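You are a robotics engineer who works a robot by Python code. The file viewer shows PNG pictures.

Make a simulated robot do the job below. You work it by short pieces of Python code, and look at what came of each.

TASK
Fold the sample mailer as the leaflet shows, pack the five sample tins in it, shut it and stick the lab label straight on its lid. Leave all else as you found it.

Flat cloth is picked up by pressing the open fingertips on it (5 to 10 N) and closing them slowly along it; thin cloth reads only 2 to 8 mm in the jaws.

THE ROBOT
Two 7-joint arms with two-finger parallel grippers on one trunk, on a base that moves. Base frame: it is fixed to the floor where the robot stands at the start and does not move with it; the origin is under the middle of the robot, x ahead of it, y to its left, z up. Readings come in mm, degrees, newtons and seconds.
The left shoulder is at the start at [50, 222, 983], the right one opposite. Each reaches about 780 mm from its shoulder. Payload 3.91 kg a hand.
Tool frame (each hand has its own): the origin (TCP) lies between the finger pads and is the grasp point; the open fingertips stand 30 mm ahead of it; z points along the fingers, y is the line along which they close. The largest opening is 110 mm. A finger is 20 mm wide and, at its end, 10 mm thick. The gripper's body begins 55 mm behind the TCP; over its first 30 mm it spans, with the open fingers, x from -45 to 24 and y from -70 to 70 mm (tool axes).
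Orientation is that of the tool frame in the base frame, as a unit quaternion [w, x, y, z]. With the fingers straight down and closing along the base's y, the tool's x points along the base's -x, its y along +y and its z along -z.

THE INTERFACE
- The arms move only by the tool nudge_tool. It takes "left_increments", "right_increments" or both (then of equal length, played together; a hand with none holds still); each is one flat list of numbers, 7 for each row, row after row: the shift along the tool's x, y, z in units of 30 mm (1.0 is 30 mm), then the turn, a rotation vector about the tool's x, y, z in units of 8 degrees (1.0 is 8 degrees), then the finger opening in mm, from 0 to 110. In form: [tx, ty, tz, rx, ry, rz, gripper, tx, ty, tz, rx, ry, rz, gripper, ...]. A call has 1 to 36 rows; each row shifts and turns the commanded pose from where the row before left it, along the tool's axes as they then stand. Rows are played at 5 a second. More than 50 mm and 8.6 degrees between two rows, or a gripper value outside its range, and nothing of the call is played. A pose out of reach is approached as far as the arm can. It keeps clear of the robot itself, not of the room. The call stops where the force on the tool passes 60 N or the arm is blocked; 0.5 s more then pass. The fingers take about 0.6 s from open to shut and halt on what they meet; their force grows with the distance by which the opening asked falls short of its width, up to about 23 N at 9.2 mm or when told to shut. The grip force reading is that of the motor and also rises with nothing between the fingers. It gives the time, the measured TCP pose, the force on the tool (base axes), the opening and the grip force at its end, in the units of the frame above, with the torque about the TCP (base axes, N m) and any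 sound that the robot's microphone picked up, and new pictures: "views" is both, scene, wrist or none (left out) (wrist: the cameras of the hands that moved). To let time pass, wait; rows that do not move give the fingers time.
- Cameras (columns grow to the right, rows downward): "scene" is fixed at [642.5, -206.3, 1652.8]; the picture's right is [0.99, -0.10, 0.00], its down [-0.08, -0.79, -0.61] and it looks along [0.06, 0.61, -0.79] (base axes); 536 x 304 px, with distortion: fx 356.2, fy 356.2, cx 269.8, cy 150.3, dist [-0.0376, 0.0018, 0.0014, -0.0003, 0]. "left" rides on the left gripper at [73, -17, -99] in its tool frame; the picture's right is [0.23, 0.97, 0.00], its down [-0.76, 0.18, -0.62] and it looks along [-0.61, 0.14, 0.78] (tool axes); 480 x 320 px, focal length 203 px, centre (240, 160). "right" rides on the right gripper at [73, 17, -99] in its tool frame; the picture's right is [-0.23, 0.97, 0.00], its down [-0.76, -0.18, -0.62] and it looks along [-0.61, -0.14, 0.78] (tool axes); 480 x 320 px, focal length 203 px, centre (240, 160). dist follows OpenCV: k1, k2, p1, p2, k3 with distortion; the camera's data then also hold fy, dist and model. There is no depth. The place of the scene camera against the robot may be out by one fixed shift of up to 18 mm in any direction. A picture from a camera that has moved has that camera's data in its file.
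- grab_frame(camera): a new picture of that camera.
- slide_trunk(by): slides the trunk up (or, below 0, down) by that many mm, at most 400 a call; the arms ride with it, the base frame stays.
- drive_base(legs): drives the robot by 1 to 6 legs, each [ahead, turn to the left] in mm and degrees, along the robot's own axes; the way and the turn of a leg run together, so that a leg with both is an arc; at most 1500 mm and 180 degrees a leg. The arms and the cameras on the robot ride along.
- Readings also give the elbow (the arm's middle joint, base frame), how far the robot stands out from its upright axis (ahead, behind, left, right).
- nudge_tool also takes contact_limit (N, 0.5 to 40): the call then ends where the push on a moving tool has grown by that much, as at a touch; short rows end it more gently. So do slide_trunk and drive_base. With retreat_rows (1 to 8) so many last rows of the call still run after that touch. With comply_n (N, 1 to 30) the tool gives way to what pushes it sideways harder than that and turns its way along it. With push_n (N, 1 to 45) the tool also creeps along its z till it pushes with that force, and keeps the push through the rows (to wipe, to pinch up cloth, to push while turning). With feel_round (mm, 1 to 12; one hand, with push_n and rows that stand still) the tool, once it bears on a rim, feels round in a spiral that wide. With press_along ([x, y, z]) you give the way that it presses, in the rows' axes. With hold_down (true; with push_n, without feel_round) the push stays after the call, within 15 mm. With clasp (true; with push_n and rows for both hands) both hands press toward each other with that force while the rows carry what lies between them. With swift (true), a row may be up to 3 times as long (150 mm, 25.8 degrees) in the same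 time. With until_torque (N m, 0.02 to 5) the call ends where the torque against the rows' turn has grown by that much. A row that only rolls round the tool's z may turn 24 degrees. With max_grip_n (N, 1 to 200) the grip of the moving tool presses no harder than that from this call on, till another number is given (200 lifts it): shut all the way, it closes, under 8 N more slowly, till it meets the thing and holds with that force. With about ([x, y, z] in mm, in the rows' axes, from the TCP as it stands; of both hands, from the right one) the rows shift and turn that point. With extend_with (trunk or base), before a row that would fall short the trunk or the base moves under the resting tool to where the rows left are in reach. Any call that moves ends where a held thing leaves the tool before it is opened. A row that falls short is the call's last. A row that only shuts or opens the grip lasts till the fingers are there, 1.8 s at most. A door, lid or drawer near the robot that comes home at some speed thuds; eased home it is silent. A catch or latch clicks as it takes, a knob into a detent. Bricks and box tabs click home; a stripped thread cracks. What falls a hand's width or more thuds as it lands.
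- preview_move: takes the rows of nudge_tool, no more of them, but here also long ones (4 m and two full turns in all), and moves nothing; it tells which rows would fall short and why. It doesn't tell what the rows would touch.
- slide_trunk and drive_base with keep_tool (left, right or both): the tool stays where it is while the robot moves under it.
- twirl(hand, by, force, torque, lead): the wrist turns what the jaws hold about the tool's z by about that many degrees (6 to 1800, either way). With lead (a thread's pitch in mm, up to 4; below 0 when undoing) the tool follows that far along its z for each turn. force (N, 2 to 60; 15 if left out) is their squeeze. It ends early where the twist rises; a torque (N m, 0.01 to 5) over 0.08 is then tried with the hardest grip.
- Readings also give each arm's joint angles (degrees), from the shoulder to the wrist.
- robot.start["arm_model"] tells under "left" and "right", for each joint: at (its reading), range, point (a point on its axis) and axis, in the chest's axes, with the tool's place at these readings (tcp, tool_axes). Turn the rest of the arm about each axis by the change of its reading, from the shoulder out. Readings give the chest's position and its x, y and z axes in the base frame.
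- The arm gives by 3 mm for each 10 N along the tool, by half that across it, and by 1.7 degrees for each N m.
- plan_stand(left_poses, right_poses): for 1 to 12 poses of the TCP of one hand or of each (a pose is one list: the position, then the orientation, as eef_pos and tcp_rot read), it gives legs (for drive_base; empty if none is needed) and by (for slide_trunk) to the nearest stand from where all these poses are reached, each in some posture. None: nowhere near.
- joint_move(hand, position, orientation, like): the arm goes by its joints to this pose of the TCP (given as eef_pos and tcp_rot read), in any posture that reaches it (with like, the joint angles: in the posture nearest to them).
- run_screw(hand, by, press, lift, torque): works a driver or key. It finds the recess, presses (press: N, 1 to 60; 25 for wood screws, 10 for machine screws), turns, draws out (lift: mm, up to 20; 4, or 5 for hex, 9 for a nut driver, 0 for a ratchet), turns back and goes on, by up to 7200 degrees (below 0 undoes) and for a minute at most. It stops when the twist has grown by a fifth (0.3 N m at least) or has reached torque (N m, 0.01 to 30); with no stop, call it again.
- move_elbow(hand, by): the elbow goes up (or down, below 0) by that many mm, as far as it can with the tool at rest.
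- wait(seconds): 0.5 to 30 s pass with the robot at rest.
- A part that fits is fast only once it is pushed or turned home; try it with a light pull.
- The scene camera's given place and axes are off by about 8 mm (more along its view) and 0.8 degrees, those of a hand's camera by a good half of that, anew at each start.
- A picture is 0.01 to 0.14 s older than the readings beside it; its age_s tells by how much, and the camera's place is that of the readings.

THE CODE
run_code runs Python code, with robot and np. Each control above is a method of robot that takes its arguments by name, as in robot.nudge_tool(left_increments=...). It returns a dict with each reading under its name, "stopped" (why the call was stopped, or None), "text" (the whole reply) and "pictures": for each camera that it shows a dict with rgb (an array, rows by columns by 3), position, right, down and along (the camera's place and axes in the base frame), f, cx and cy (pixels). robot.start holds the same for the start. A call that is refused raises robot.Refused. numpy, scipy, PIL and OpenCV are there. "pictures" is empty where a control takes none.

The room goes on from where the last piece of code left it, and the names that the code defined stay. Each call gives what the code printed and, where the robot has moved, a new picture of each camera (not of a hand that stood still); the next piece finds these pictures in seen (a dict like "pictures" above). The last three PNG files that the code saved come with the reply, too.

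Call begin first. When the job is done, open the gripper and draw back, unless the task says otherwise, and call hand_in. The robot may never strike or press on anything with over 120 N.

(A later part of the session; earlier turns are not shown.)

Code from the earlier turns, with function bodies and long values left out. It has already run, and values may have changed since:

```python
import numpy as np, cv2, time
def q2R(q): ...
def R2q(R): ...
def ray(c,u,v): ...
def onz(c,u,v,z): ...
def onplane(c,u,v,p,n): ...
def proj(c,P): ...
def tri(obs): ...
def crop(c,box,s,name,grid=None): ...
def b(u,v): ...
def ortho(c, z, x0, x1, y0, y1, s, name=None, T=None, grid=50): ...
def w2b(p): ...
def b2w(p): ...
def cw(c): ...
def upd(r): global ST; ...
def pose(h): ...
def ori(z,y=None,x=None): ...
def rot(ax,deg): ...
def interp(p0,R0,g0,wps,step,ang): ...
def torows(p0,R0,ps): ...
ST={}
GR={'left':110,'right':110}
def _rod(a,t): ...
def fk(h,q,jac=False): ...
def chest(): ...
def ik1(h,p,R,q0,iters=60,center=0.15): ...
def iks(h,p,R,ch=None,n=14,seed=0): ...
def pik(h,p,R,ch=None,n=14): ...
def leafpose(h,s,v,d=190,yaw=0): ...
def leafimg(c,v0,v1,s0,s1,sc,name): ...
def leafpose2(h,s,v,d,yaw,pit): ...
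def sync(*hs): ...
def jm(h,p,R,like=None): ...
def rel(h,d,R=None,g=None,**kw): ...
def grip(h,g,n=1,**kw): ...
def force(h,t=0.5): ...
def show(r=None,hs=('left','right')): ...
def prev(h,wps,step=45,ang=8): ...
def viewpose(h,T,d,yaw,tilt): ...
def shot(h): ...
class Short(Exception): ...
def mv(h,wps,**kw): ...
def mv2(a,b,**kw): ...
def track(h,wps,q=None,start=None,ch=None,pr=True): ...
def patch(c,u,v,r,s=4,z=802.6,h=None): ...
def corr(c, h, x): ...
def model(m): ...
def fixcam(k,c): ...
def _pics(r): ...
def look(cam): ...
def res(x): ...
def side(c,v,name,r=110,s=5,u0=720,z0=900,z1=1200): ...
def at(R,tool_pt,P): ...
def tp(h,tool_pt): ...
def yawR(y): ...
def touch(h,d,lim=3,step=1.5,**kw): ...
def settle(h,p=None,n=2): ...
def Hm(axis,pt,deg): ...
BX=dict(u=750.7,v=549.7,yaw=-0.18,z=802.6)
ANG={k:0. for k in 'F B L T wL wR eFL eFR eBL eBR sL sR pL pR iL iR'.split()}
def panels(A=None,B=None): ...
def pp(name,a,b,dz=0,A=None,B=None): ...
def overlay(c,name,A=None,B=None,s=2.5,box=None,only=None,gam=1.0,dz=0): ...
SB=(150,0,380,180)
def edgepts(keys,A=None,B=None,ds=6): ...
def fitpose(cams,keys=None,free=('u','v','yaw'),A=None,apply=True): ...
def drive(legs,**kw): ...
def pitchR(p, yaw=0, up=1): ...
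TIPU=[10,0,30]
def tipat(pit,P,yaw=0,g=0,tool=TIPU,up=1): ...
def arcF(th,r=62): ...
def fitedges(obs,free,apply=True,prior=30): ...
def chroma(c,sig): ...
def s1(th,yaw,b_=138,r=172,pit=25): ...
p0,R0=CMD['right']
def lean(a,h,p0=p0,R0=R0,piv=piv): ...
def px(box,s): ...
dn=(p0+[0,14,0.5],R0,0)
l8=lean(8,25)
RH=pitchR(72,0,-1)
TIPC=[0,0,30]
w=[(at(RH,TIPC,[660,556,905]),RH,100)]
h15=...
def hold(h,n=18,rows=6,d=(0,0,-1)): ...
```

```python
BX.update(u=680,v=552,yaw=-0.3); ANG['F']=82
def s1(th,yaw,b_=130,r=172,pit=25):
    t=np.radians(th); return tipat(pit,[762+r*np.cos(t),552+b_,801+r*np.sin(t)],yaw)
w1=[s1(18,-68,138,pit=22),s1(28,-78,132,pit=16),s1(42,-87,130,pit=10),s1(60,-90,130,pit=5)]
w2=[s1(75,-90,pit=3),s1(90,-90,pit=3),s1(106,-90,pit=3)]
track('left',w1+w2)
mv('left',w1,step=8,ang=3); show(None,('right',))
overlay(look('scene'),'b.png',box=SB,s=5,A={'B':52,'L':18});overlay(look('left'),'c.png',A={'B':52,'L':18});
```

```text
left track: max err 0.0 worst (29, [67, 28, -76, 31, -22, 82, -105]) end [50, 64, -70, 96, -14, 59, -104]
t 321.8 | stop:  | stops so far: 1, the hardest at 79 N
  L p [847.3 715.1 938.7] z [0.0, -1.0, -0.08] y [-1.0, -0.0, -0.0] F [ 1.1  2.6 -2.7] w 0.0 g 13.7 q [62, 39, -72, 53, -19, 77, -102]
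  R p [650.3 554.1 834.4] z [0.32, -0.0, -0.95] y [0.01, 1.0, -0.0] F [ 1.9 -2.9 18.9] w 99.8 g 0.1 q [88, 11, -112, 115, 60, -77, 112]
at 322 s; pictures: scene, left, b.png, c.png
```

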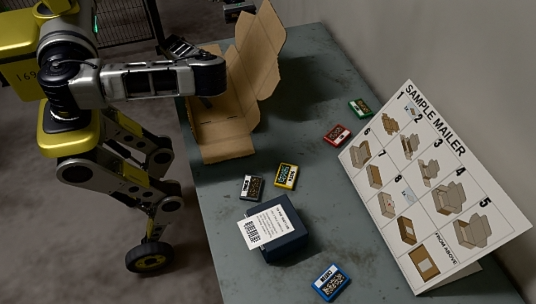

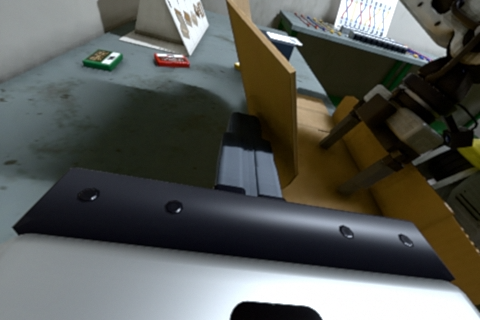

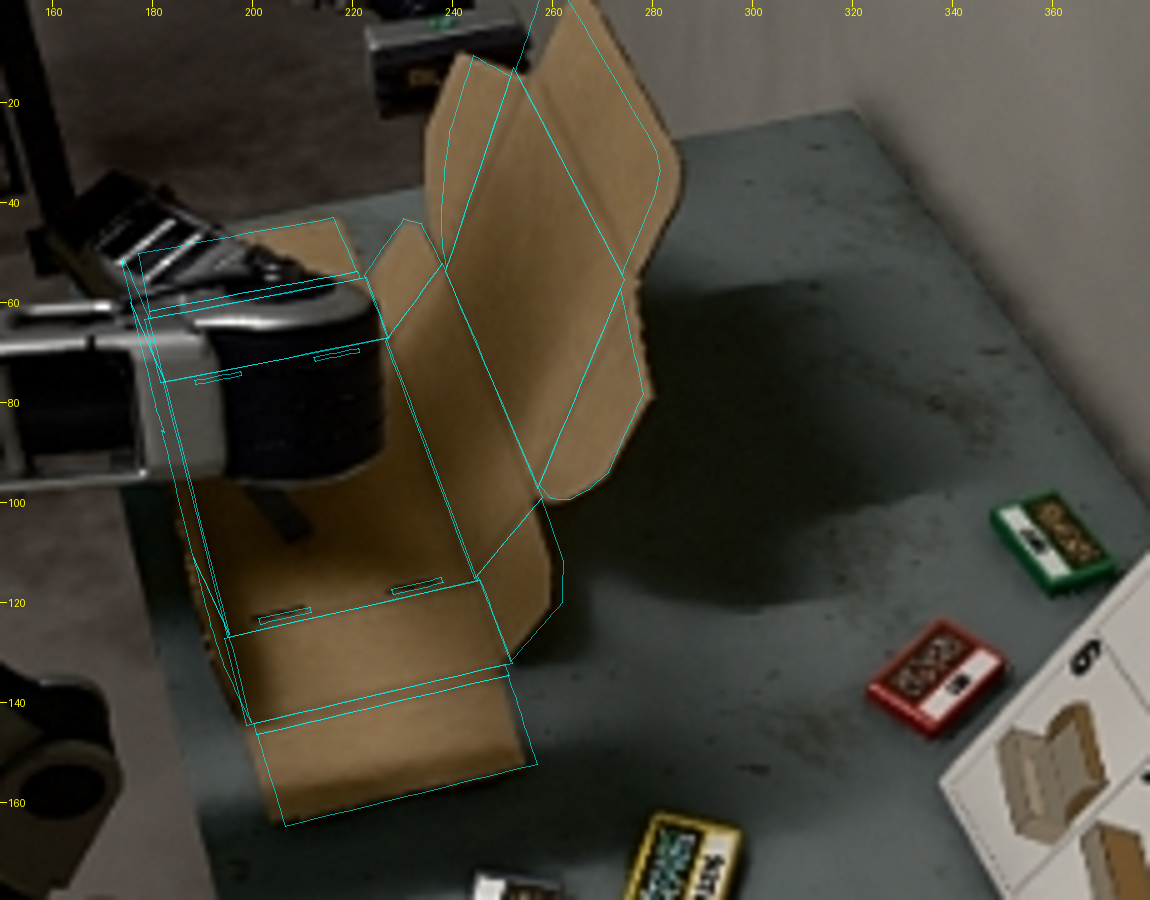

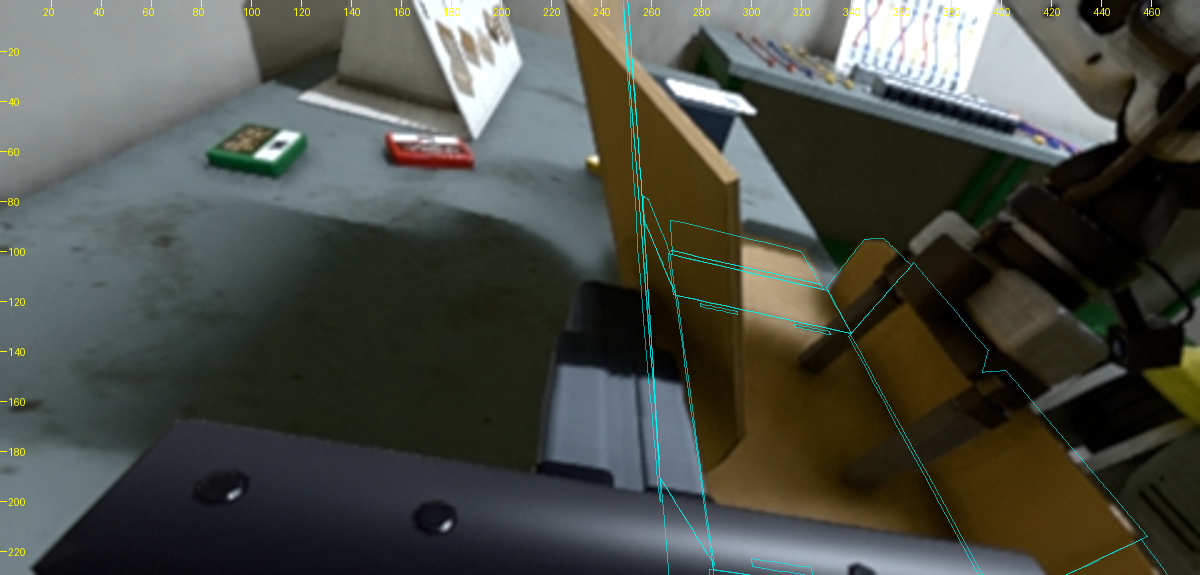

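```python
mv('left',w2,step=8,ang=3); show(None,('right',))
overlay(look('scene'),'b.png',box=SB,s=5,A={'B':98,'L':18});overlay(look('left'),'c.png',A={'B':98,'L':18});
mv('left',[s1(90,-90,pit=3),s1(75,-90,pit=3),s1(58,-90,pit=5),s1(55,-90,190,pit=8)],step=10,ang=3)
overlay(look('left'),'a.png',A={'B':62,'L':0});
```

```text
t 325.8 | stop:  | stops so far: 1, the hardest at 79 N
  L p [714.8 712.3 956.1] z [0.01, -1.0, -0.05] y [-1.0, -0.01, -0.0] F [ 3.5  1.1 -0.8] w 0.0 g 13.7 q [50, 64, -70, 96, -14, 59, -105]
  R p [649.8 554.2 834.4] z [0.32, -0.0, -0.95] y [0.0, 1.0, -0.0] F [ 0.9 -2.4 19.4] w 99.8 g 0.3 q [87, 11, -112, 115, 59, -77, 112]
t 331.4 | stop:  | stops so far: 1, the hardest at 79 N
  L p [861.  774.3 934.7] z [0.0, -0.99, -0.13] y [-1.0, -0.0, -0.01] F [ 0.2 -0.  -0.1] w 0.0 g 13.6 q [66, 36, -72, 35, -22, 90, -105]
at 331 s; pictures: scene, left, b.png, c.png, a.png
```

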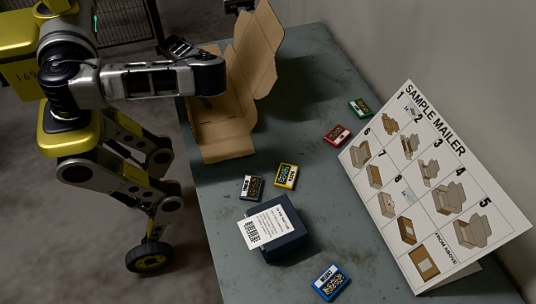

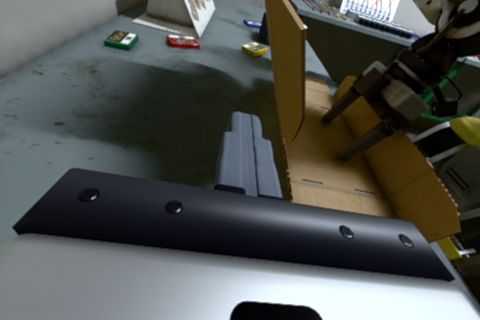

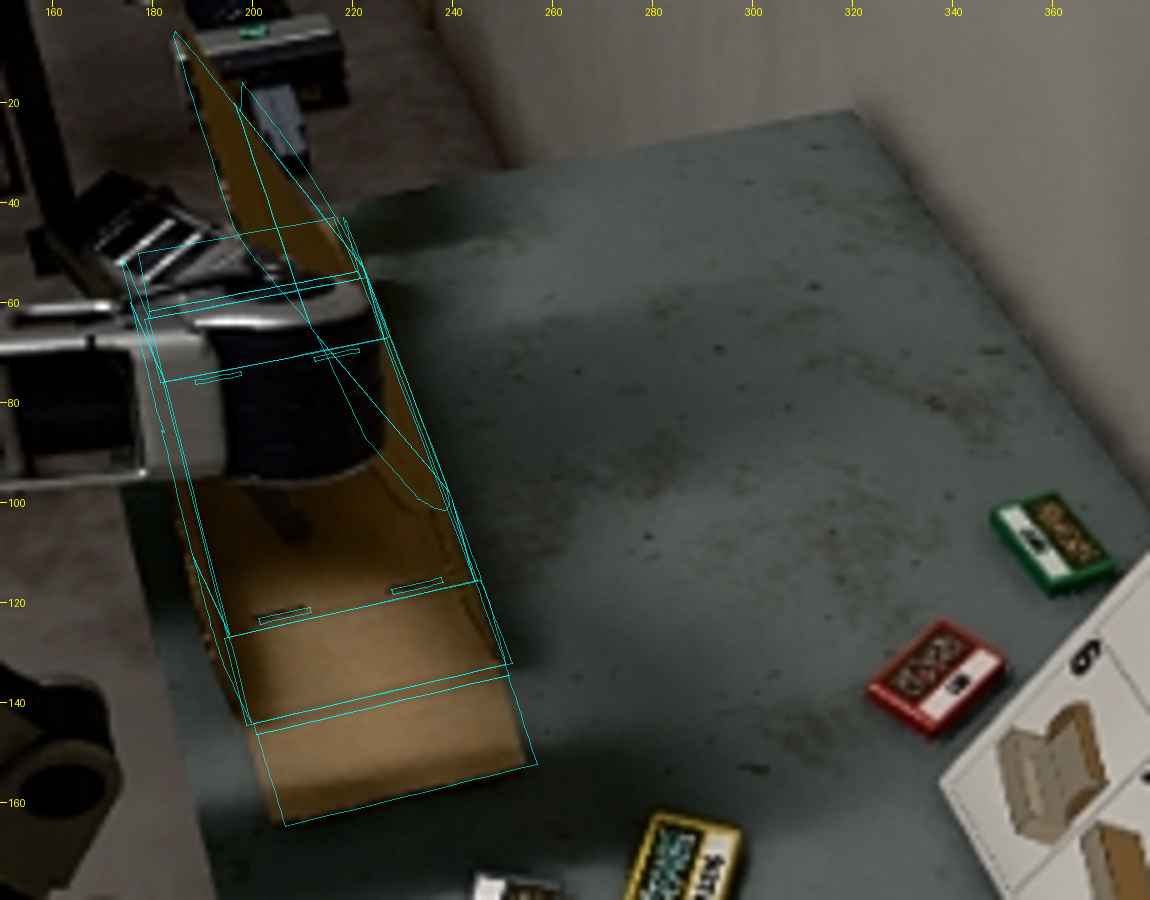

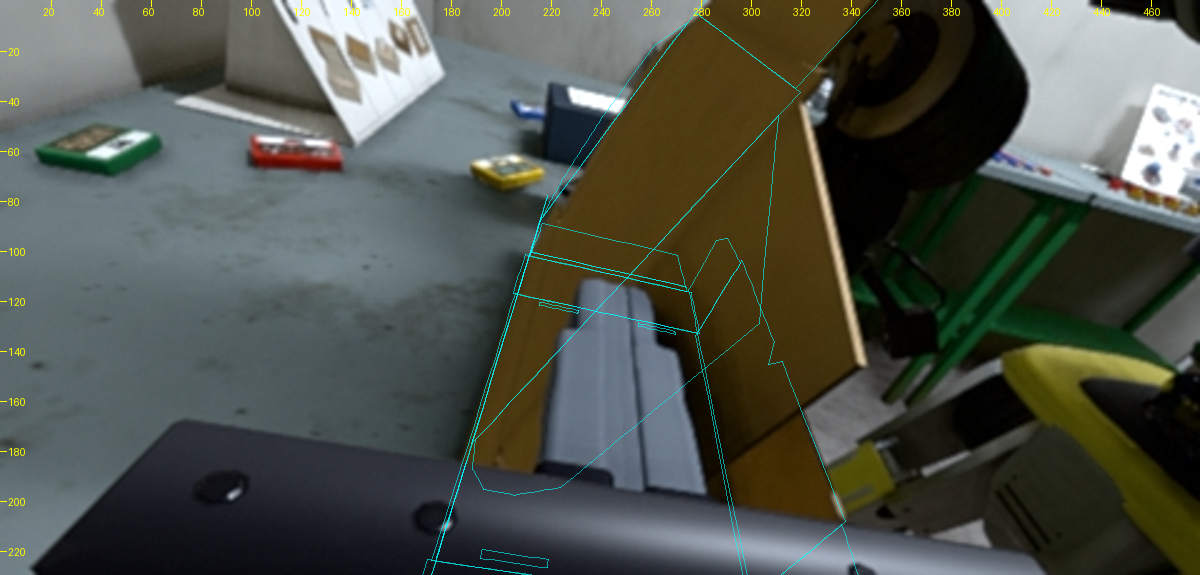

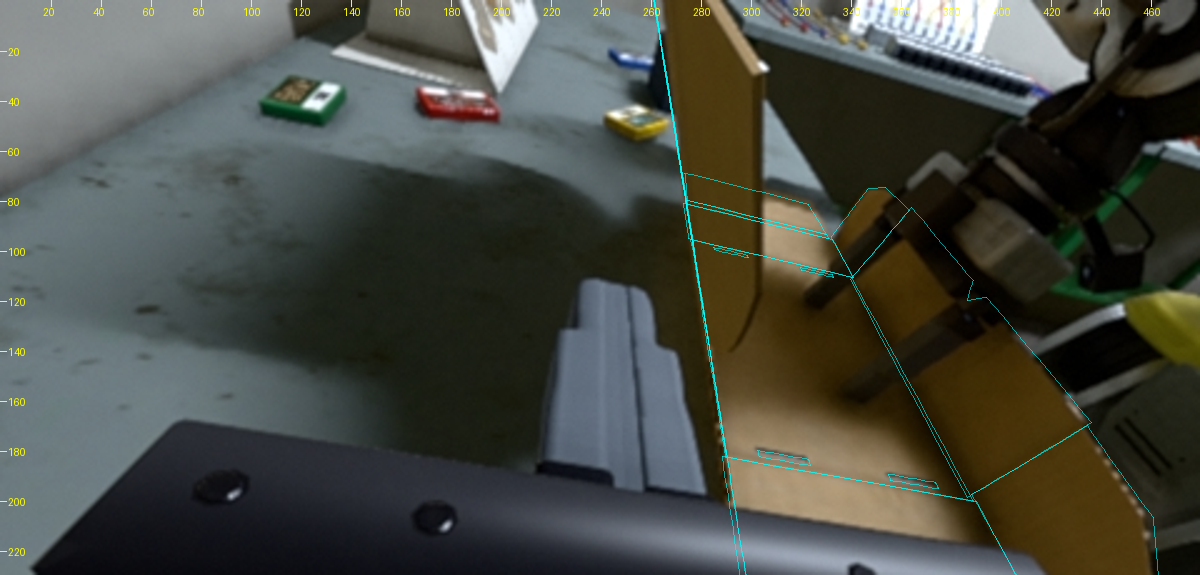

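```python
def s2(th,r,b_,phi,psi,off=0,UB=762):
    t_=np.radians(th); t=np.array([np.cos(t_),0,np.sin(t_)]); n=np.array([np.sin(t_),0,-np.cos(t_)]); v=np.array([0,1.,0])
    f,s_=np.radians(phi),np.radians(psi); w=np.cos(s_)*v+np.sin(s_)*t
    R=ori(-(np.cos(f)*w+np.sin(f)*n),x=-np.cos(f)*n+np.sin(f)*w)
    P=np.array([UB,552+b_,802.])+r*t+(3+off)*n
    return (at(R,TIPU,P),R,0)
wa=[s2(58,130,200,3,10,6),s2(58,125,112,5,10,4)]
wb=[s2(68,115,108,8,12),s2(80,90,102,16,18),s2(90,64,100,25,25)]
wc=[s2(100,62,100,25,25),s2(110,62,100,25,25),s2(120,62,100,25,25),s2(130,62,100,25,25)]
track('left',wa+wb+wc); print(prev('left',wa+wb))
```

```text
left track: max err 1429.3 worst (1, [69, 20, -70, 3, -28, 112, -159]) end [-65, -22, -139, 3, -115, 41, -171]
left hand would fall short: row 5, 6, 7, 8 (row 5: the arm is stretched; short by 3.0 mm and 3.0 degrees; another posture of the arm reaches the last pose; with extend_with the robot looks for a place from which the rows are in reach)
at 331 s; pictures: scene
```

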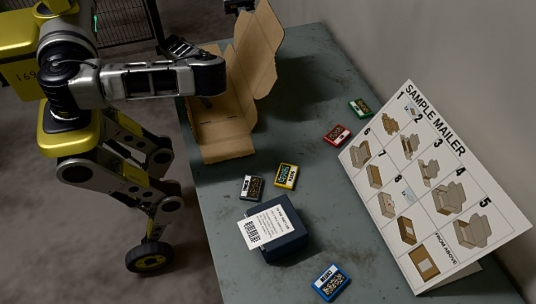

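```python
sync('right'); rel('right',[0,0,14],quiet=True)
drive([[40,0]],keep_tool='both')
def s2(th,r,b_,phi,psi,off=0,UB=762):
    t_=np.radians(th); t=np.array([np.cos(t_),0,np.sin(t_)]); n=np.array([np.sin(t_),0,-np.cos(t_)]); v=np.array([0,1.,0])
    f,s_=np.radians(phi),np.radians(psi); w=np.cos(s_)*v+np.sin(s_)*t
    R=ori(-(np.cos(f)*w+np.sin(f)*n),x=np.cos(f)*n-np.sin(f)*w)
    P=np.array([UB,552+b_,802.])+r*t+(3+off)*n
    return (at(R,[-10,0,30],P),R,0)
wa=[s2(58,130,210,3,10,6),s2(58,125,108,6,10,4)]
wb=[s2(68,122,105,12,12),s2(80,118,100,28,18),s2(90,64,98,32,25)]
wc=[s2(100,62,98,32,25),s2(110,62,98,32,25),s2(120,62,98,32,25),s2(130,62,98,32,25)]
track('left',wa+wb+wc); print(prev('left',wa+wb))
```

```text
t 334.0 | stop:  | stops so far: 1, the hardest at 79 N
  L p [862.2 774.2 932.2] z [0.01, -0.99, -0.13] y [-1.0, -0.01, -0.01] F [0.1 0.2 0.4] w 0.0 g 13.7 q [60, 47, -71, 56, -21, 81, -103]
  R p [650.9 554.8 839.6] z [0.31, 0.0, -0.95] y [0.0, 1.0, 0.0] F [ 0.8 -0.4  0.1] w 99.8 g 0.0 q [86, 10, -111, 122, 59, -82, 118]
 chest [ 342.9  549.4 1132.4] hd 0.3
left track: max err 0.0 worst (18, [72, 31, -92, 50, -19, 97, -3]) end [73, 55, -94, 100, -49, 53, -20]
every row is in reach
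at 334 s; pictures: scene, right
```

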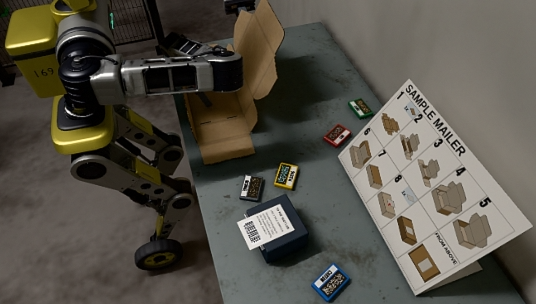

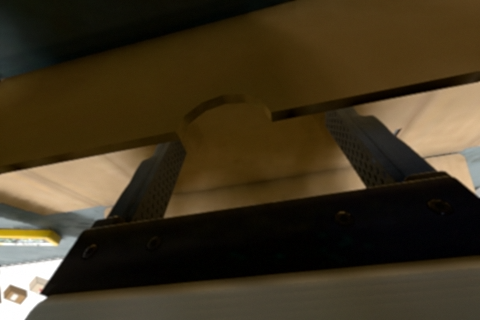

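```python
h16=r'''
def free(h,d=(0,0,20),**kw):
    sync(h); rel(h,d,quiet=True,**kw); sync(h)
'''
exec(h16); open('h.py','a').write(h16)
touch('right',[0,0,-10],5,step=1.2); hold('right',20)
mv('left',wa,step=20,ang=6)
mv('left',wb,step=6,ang=3); show(None,('right',))
overlay(look('scene'),'b.png',box=SB,s=5,A={'B':90,'L':0});overlay(look('left'),'c.png',A={'B':90,'L':0});
```

```text
t 336.2 | stop: stopped in row 9 (right hand): the force on the tool changed by as much as was asked; the commanded pose now l | stops so far: 1, the hardest at 79 N
  R p [650.3 555.5 835.3] z [0.31, 0.0, -0.95] y [0.0, 1.0, 0.0] F [-0.2 -0.6  0.6] w 99.8 g 0.0 q [86, 9, -112, 121, 58, -82, 118]
t 337.6 | stop:  | stops so far: 1, the hardest at 79 N
  R p [650.1 555.6 834.9] z [0.32, -0.0, -0.95] y [0.0, 1.0, -0.0] F [-1.  -3.2 20.6] w 99.8 g 0.1 q [86, 9, -112, 121, 57, -82, 119]
t 343.5 | stop:  | stops so far: 1, the hardest at 79 N
  L p [845.9 690.1 903.6] z [-0.18, -0.98, -0.09] y [0.52, -0.18, 0.84] F [0.1 0.1 0. ] w 0.0 g 14.0 q [68, 36, -92, 52, -8, 82, 10]
t 348.0 | stop:  | stops so far: 1, the hardest at 79 N
  L p [788.7 668.4 875.1] z [-0.53, -0.77, -0.36] y [-0.01, -0.42, 0.91] F [1.  0.7 0.6] w 0.0 g 13.4 q [73, 32, -97, 56, -26, 90, -10]
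  R p [650.1 555.7 834.9] z [0.32, -0.0, -0.95] y [0.0, 1.0, -0.0] F [-0.2 -3.2 19.8] w 99.8 g 0.1 q [85, 9, -112, 121, 57, -82, 119]
at 348 s; pictures: scene, right, left, b.png, c.png
```

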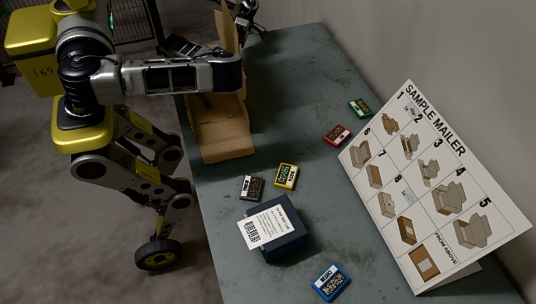

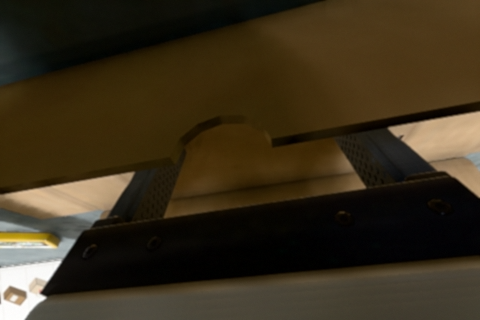

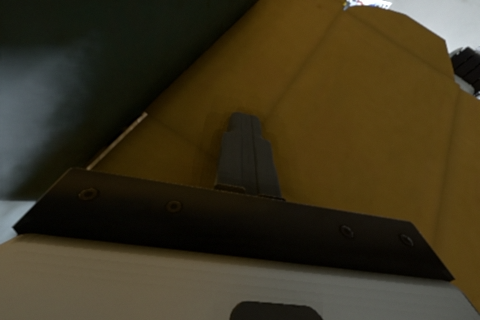

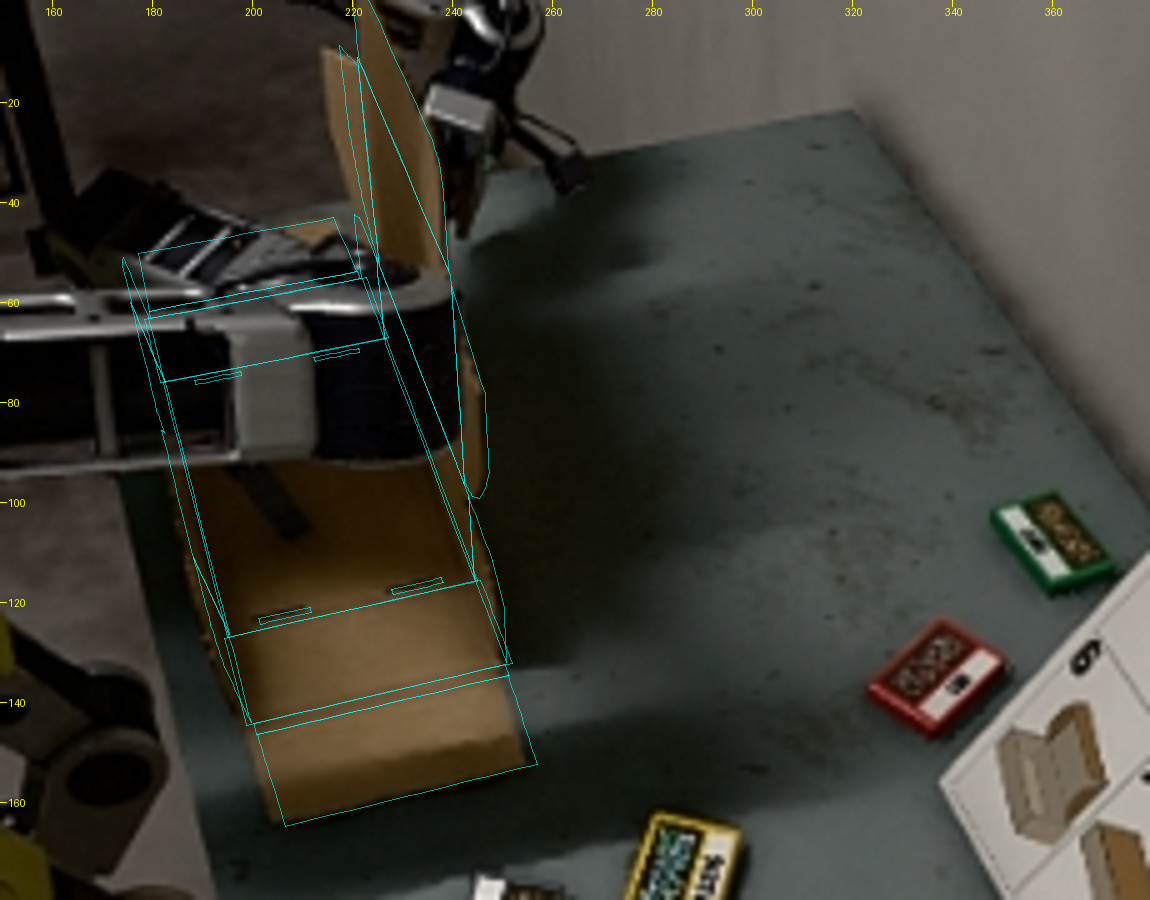

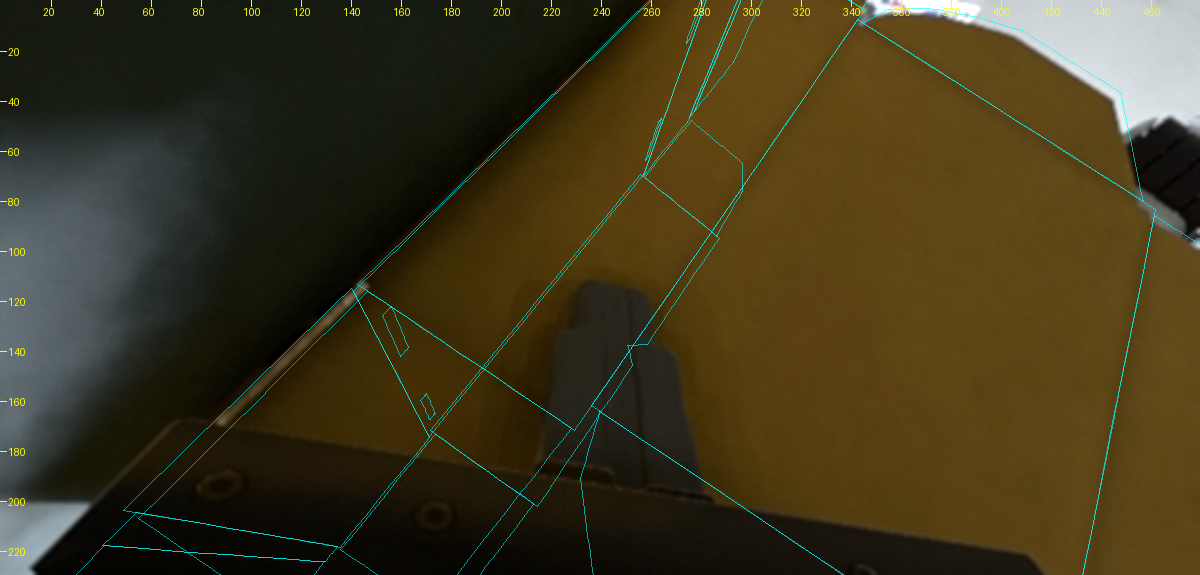

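```python
for w_ in wc:
    mv('left',[w_],step=4,ang=3,quiet=True); P=tp('left',[-10,0,30]); print(P,round(np.degrees(np.arctan2(P[2]-802,P[0]-762))+2.8,1),force('left',0.6),b2w(ST['right_ft_force']),pose('right')[0])
    if np.linalg.norm(ST['left_ft_force'])>13: break
overlay(look('scene'),'b.png',box=SB,s=5,A={'B':128,'L':-15});overlay(look('left'),'c.png',A={'B':128,'L':-15});
```

```text
[752.4 649.7 864.4] 101.6 [3.  0.2 1.2] [-1.8 -2.9 18.4] [650.1 555.7 834.9]
[741.8 648.7 863.3] 111.1 [3.9 0.7 1.3] [-0.7 -2.8 19.6] [650.1 555.7 834.9]
[733.9 650.4 860.5] 118.5 [ 7.3 -0.1  3.4] [-0.7 -2.6 18.7] [650.  555.7 834.9]
[726.7 649.6 856. ] 126.0 [8.5 1.4 4. ] [-1.8 -2.4 19.8] [648.7 556.4 834.9]
at 355 s; pictures: scene, left, b.png, c.png
```

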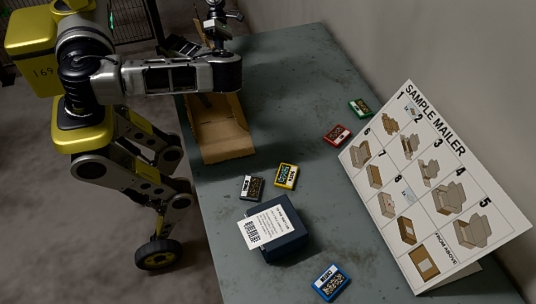

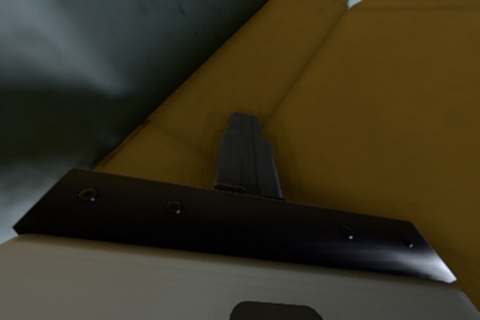

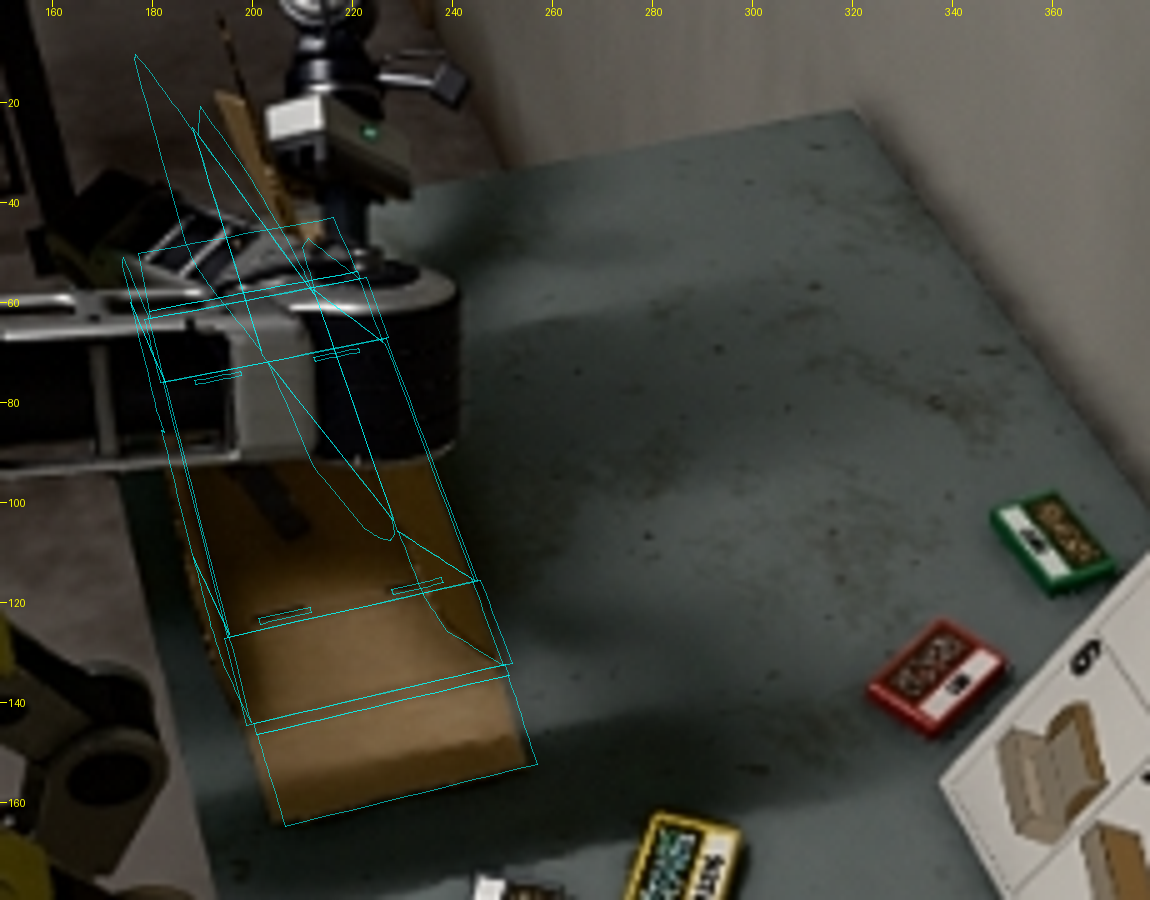

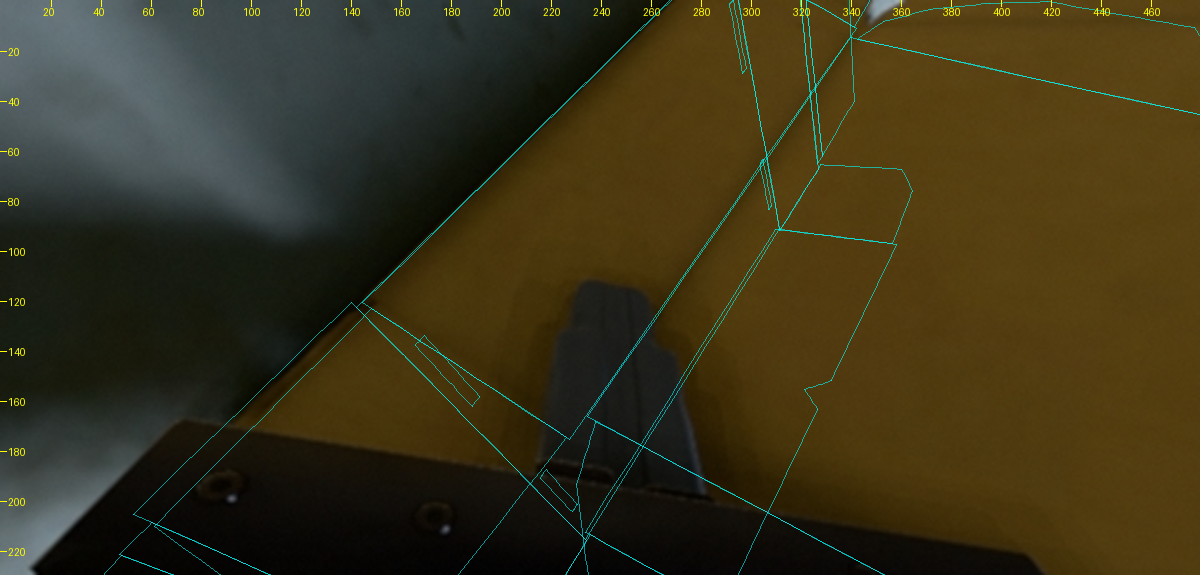

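```python
mv('left',[s2(134,62,98,32,25)],step=2,ang=1.5,quiet=True); P=tp('left',[-10,0,30]); print(P,round(np.degrees(np.arctan2(P[2]-802,P[0]-762))+2.8,1),force('left',0.6),b2w(ST['right_ft_force']),pose('right')[0])
mv('left',[s2(115,62,98,32,25),s2(98,62,98,32,25),s2(86,66,98,30,25),s2(84,90,200,25,25,15)],step=8,ang=4,quiet=True)
Rv=pitchR(25,-90)
w=[(np.array([790,800,950.]),pitchR(40,-90,1),0),(np.array([745,790,930.]),pitchR(20,-90,1),0)]
track('left',w); mv('left',w)
ANG.update(B=92,L=-5,wL=18)
overlay(look('scene'),'b.png',box=SB,s=5);overlay(look('left'),'c.png');
```

```text
[722.  648.7 853.2] 130.8 [ 7.7 -1.2  5.8] [-1.6 -2.9 19.9] [648.6 556.4 834.9]
left track: max err 0.0 worst (15, [75, 40, -95, 49, -28, 100, -18]) end [61, 73, -81, 94, -24, 65, -100]
t 366.5 | stop:  | stops so far: 1, the hardest at 79 N
  L p [742.1 792.1 931.8] z [-0.0, -0.94, -0.34] y [-1.0, 0.0, -0.0] F [ 0.6 -0.9  0.2] w 0.0 g 13.8 q [59, 73, -78, 94, -24, 65, -101]
at 366 s; pictures: scene, left, b.png, c.png
```

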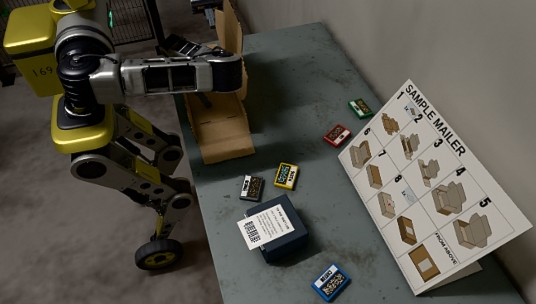

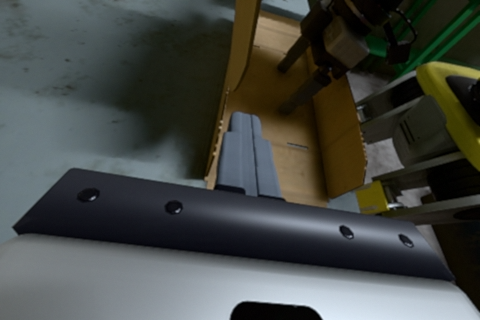

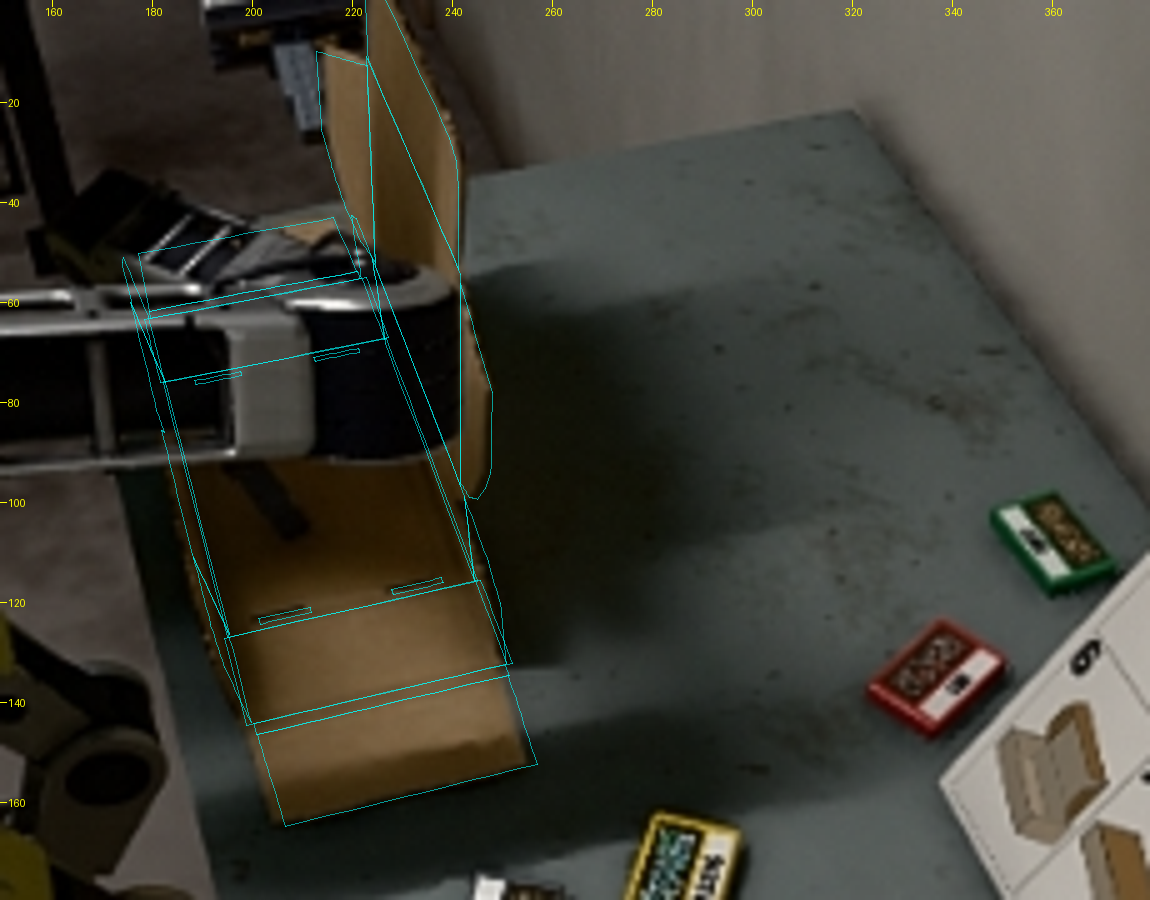

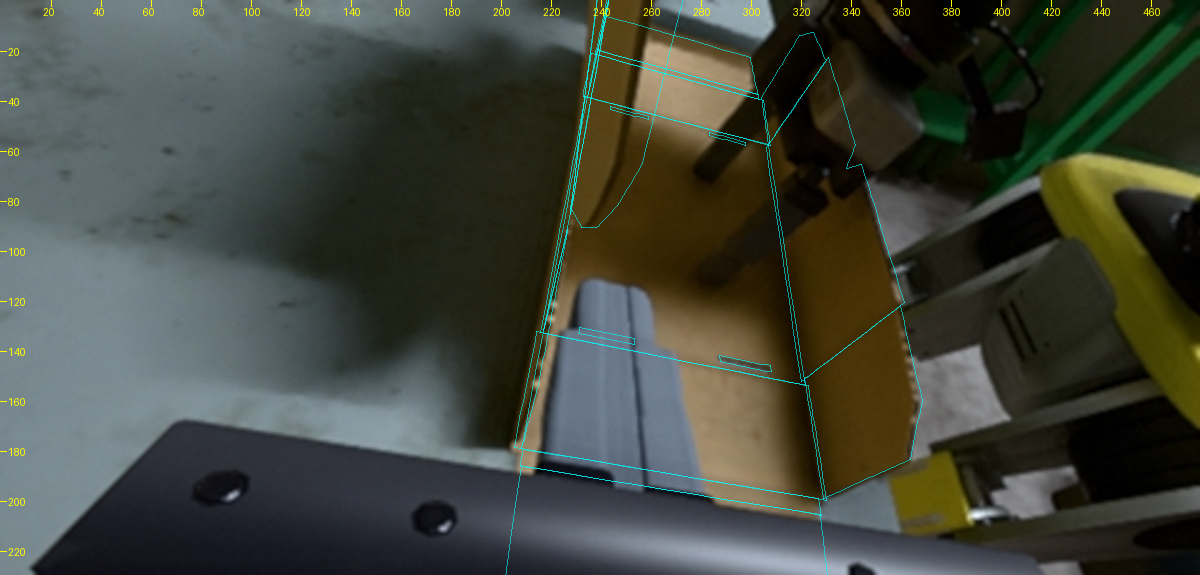

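```python
free('right',[0,0,22])
drive([[-85,0]],keep_tool='both')
RH=pitchR(88,0,-1)
mv('right',[(at(RH,TIPC,[691,535,816]),RH,100)],step=10,ang=3,quiet=True)
touch('right',[0,0,-20],5,step=1.3); hold('right',18)
def sF(th,r,b_,phi,psi,off=0):
    t_=np.radians(th); t=np.array([-np.cos(t_),0,np.sin(t_)]); n=np.array([-np.sin(t_),0,-np.cos(t_)]); v=np.array([0,1.,0])
    f,s_=np.radians(phi),np.radians(psi); w=np.cos(s_)*v+np.sin(s_)*t
    R=ori(-(np.cos(f)*w+np.sin(f)*n),x=-np.cos(f)*n+np.sin(f)*w)
    P=np.array([BX['u']-81.5,BX['v']+b_,802.])+r*t+(3+off)*n
    return (at(R,TIPU,P),R,0)
c=look('left'); overlay(c,'c.png'); overlay(look('right'),'a.png')
wa=[(np.array([640,790,960.]),pitchR(40,-70,1),0),sF(75,110,150,25,40,10),sF(78,62,95,25,35,6)]
wb=[sF(t,62,95,28,30) for t in (90,100,110,120,130)]
track('left',wa+wb);
```

```text
t 369.7 | stop:  | stops so far: 1, the hardest at 79 N
  L p [746.9 793.2 931.8] z [-0.0, -0.94, -0.34] y [-1.0, 0.0, -0.0] F [-0.4  0.9 -0.1] w 0.0 g 14.0 q [64, 57, -77, 70, -27, 74, -99]
  R p [651.5 553.8 848.9] z [0.32, 0.0, -0.95] y [-0.01, 1.0, 0.0] F [0.1 0.1 0.5] w 99.8 g 0.1 q [88, 13, -109, 108, 63, -75, 102]
 chest [ 258.5  549.3 1137.1] hd 0.2
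t 374.4 | stop: stopped in row 14 (right hand): the force on the tool changed by as much as was asked; the commanded pose now  | stops so far: 1, the hardest at 79 N
  R p [690.6 537.2 833.9] z [0.03, 0.0, -1.0] y [-0.0, 1.0, 0.0] F [-0.2  0.4  0.9] w 99.8 g 0.1 q [84, 15, -104, 90, 82, -74, 77]
t 375.8 | stop:  | stops so far: 1, the hardest at 79 N
  R p [690.9 537.2 833.7] z [0.03, 0.0, -1.0] y [-0.0, 1.0, 0.0] F [-1.8 -3.2 16.8] w 99.8 g 0.0 q [84, 15, -104, 89, 82, -74, 77]
left track: max err 60.5 worst (1, [13, 98, -55, 143, -64, -3, -10]) end [68, 64, -94, 118, 110, -34, -113]
at 376 s; pictures: scene, right, c.png, a.png
```

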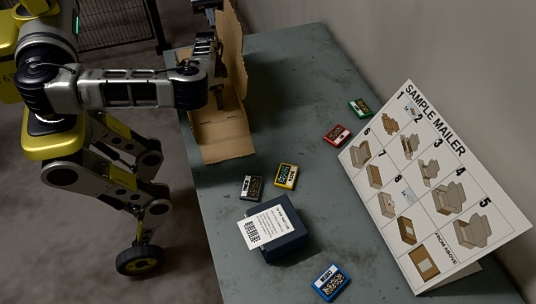

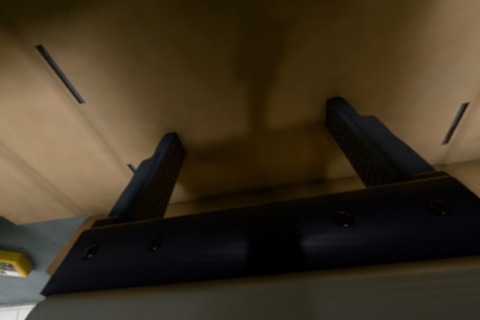

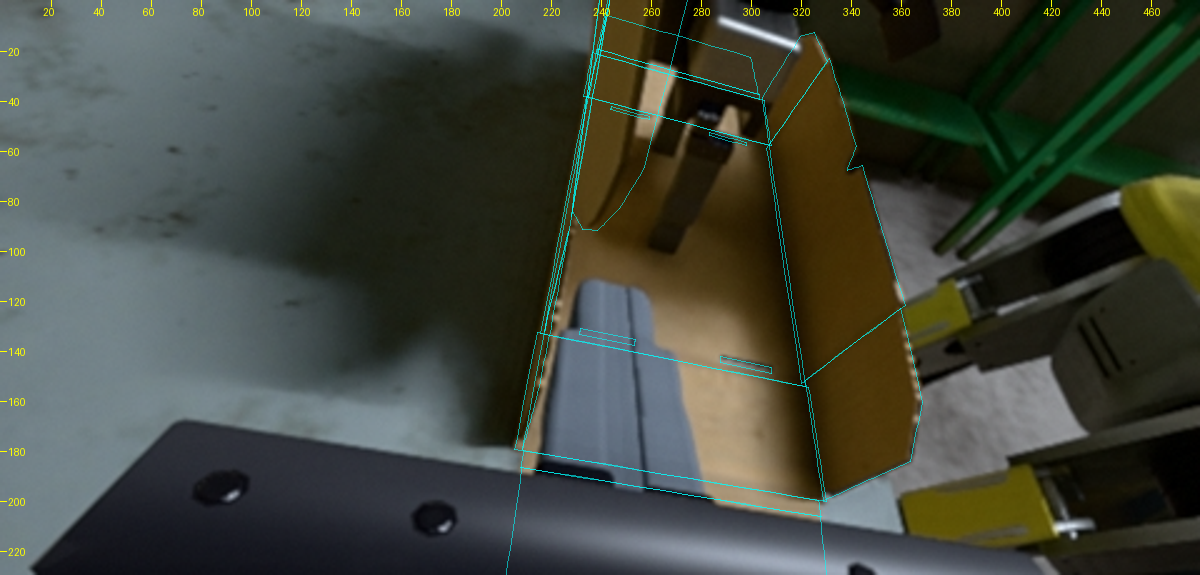

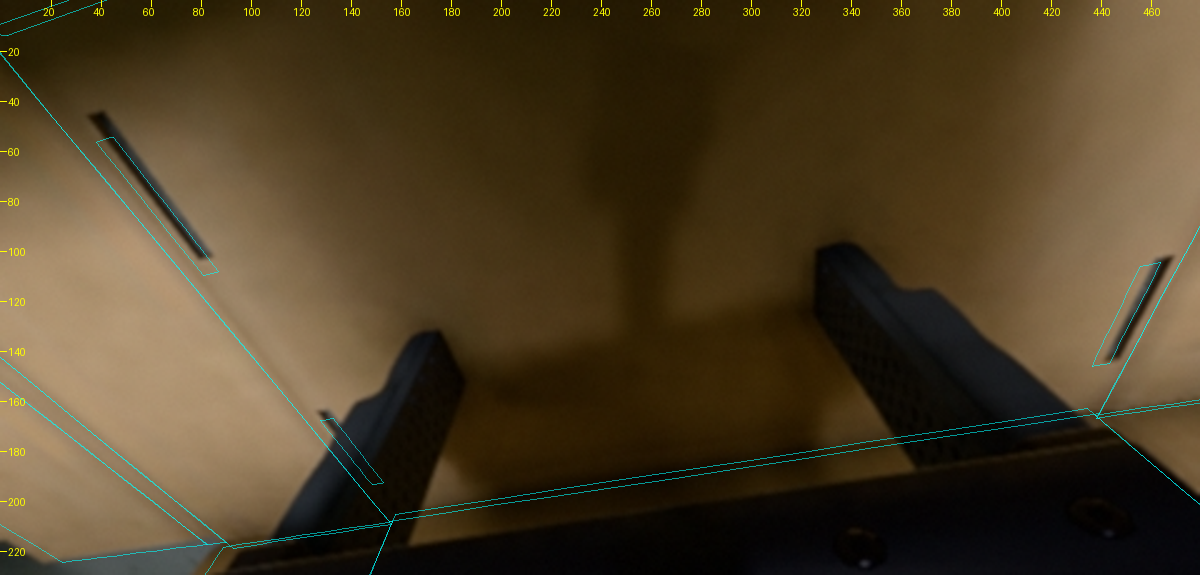

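```python
BX.update(u=677.8,v=553,yaw=-0.7)
UC=677.8-81.5+1.2
def arcF(th,r=62):
    t=np.radians(th); return [UC-r*np.cos(t)-3*np.sin(t),657,802+r*np.sin(t)-3*np.cos(t)]
wa=[(np.array([680,780,960.]),pitchR(55,-50,1),0),tipat(78,[590,690,915],-10),tipat(78,[574,657,900]),tipat(76,arcF(74))]
wb=[tipat(74,arcF(t)) for t in (90,100,110,120,127,133)]
q,e,m=track('left',wa+wb)
if e<1 and m>3:
    mv('left',wa,step=25,quiet=True)
    mv('left',wb,step=5,quiet=True); P=tp('left',TIPU); print(P,round(180-np.degrees(np.arctan2(P[2]-802,P[0]-UC))+2.8,1),force('left',1.0),b2w(ST['right_ft_force']),pose('right')[0])
    mv('left',[tipat(74,arcF(t)) for t in (115,100,80)]+[tipat(78,[574,657,900])],step=10,quiet=True)
    ANG['F']=92; overlay(look('left'),'c.png')
```

```text
left track: max err 0.0 worst (4, [91, 50, -93, 140, -103, 86, 80]) end [89, 37, -106, 127, -118, 78, 95]
[633.5 656.2 850.2] 129.6 [-1.6  0.2  3.9] [-1.9 -2.3 18.3] [690.9 537.3 833.7]
at 387 s; pictures: scene, left, c.png
```

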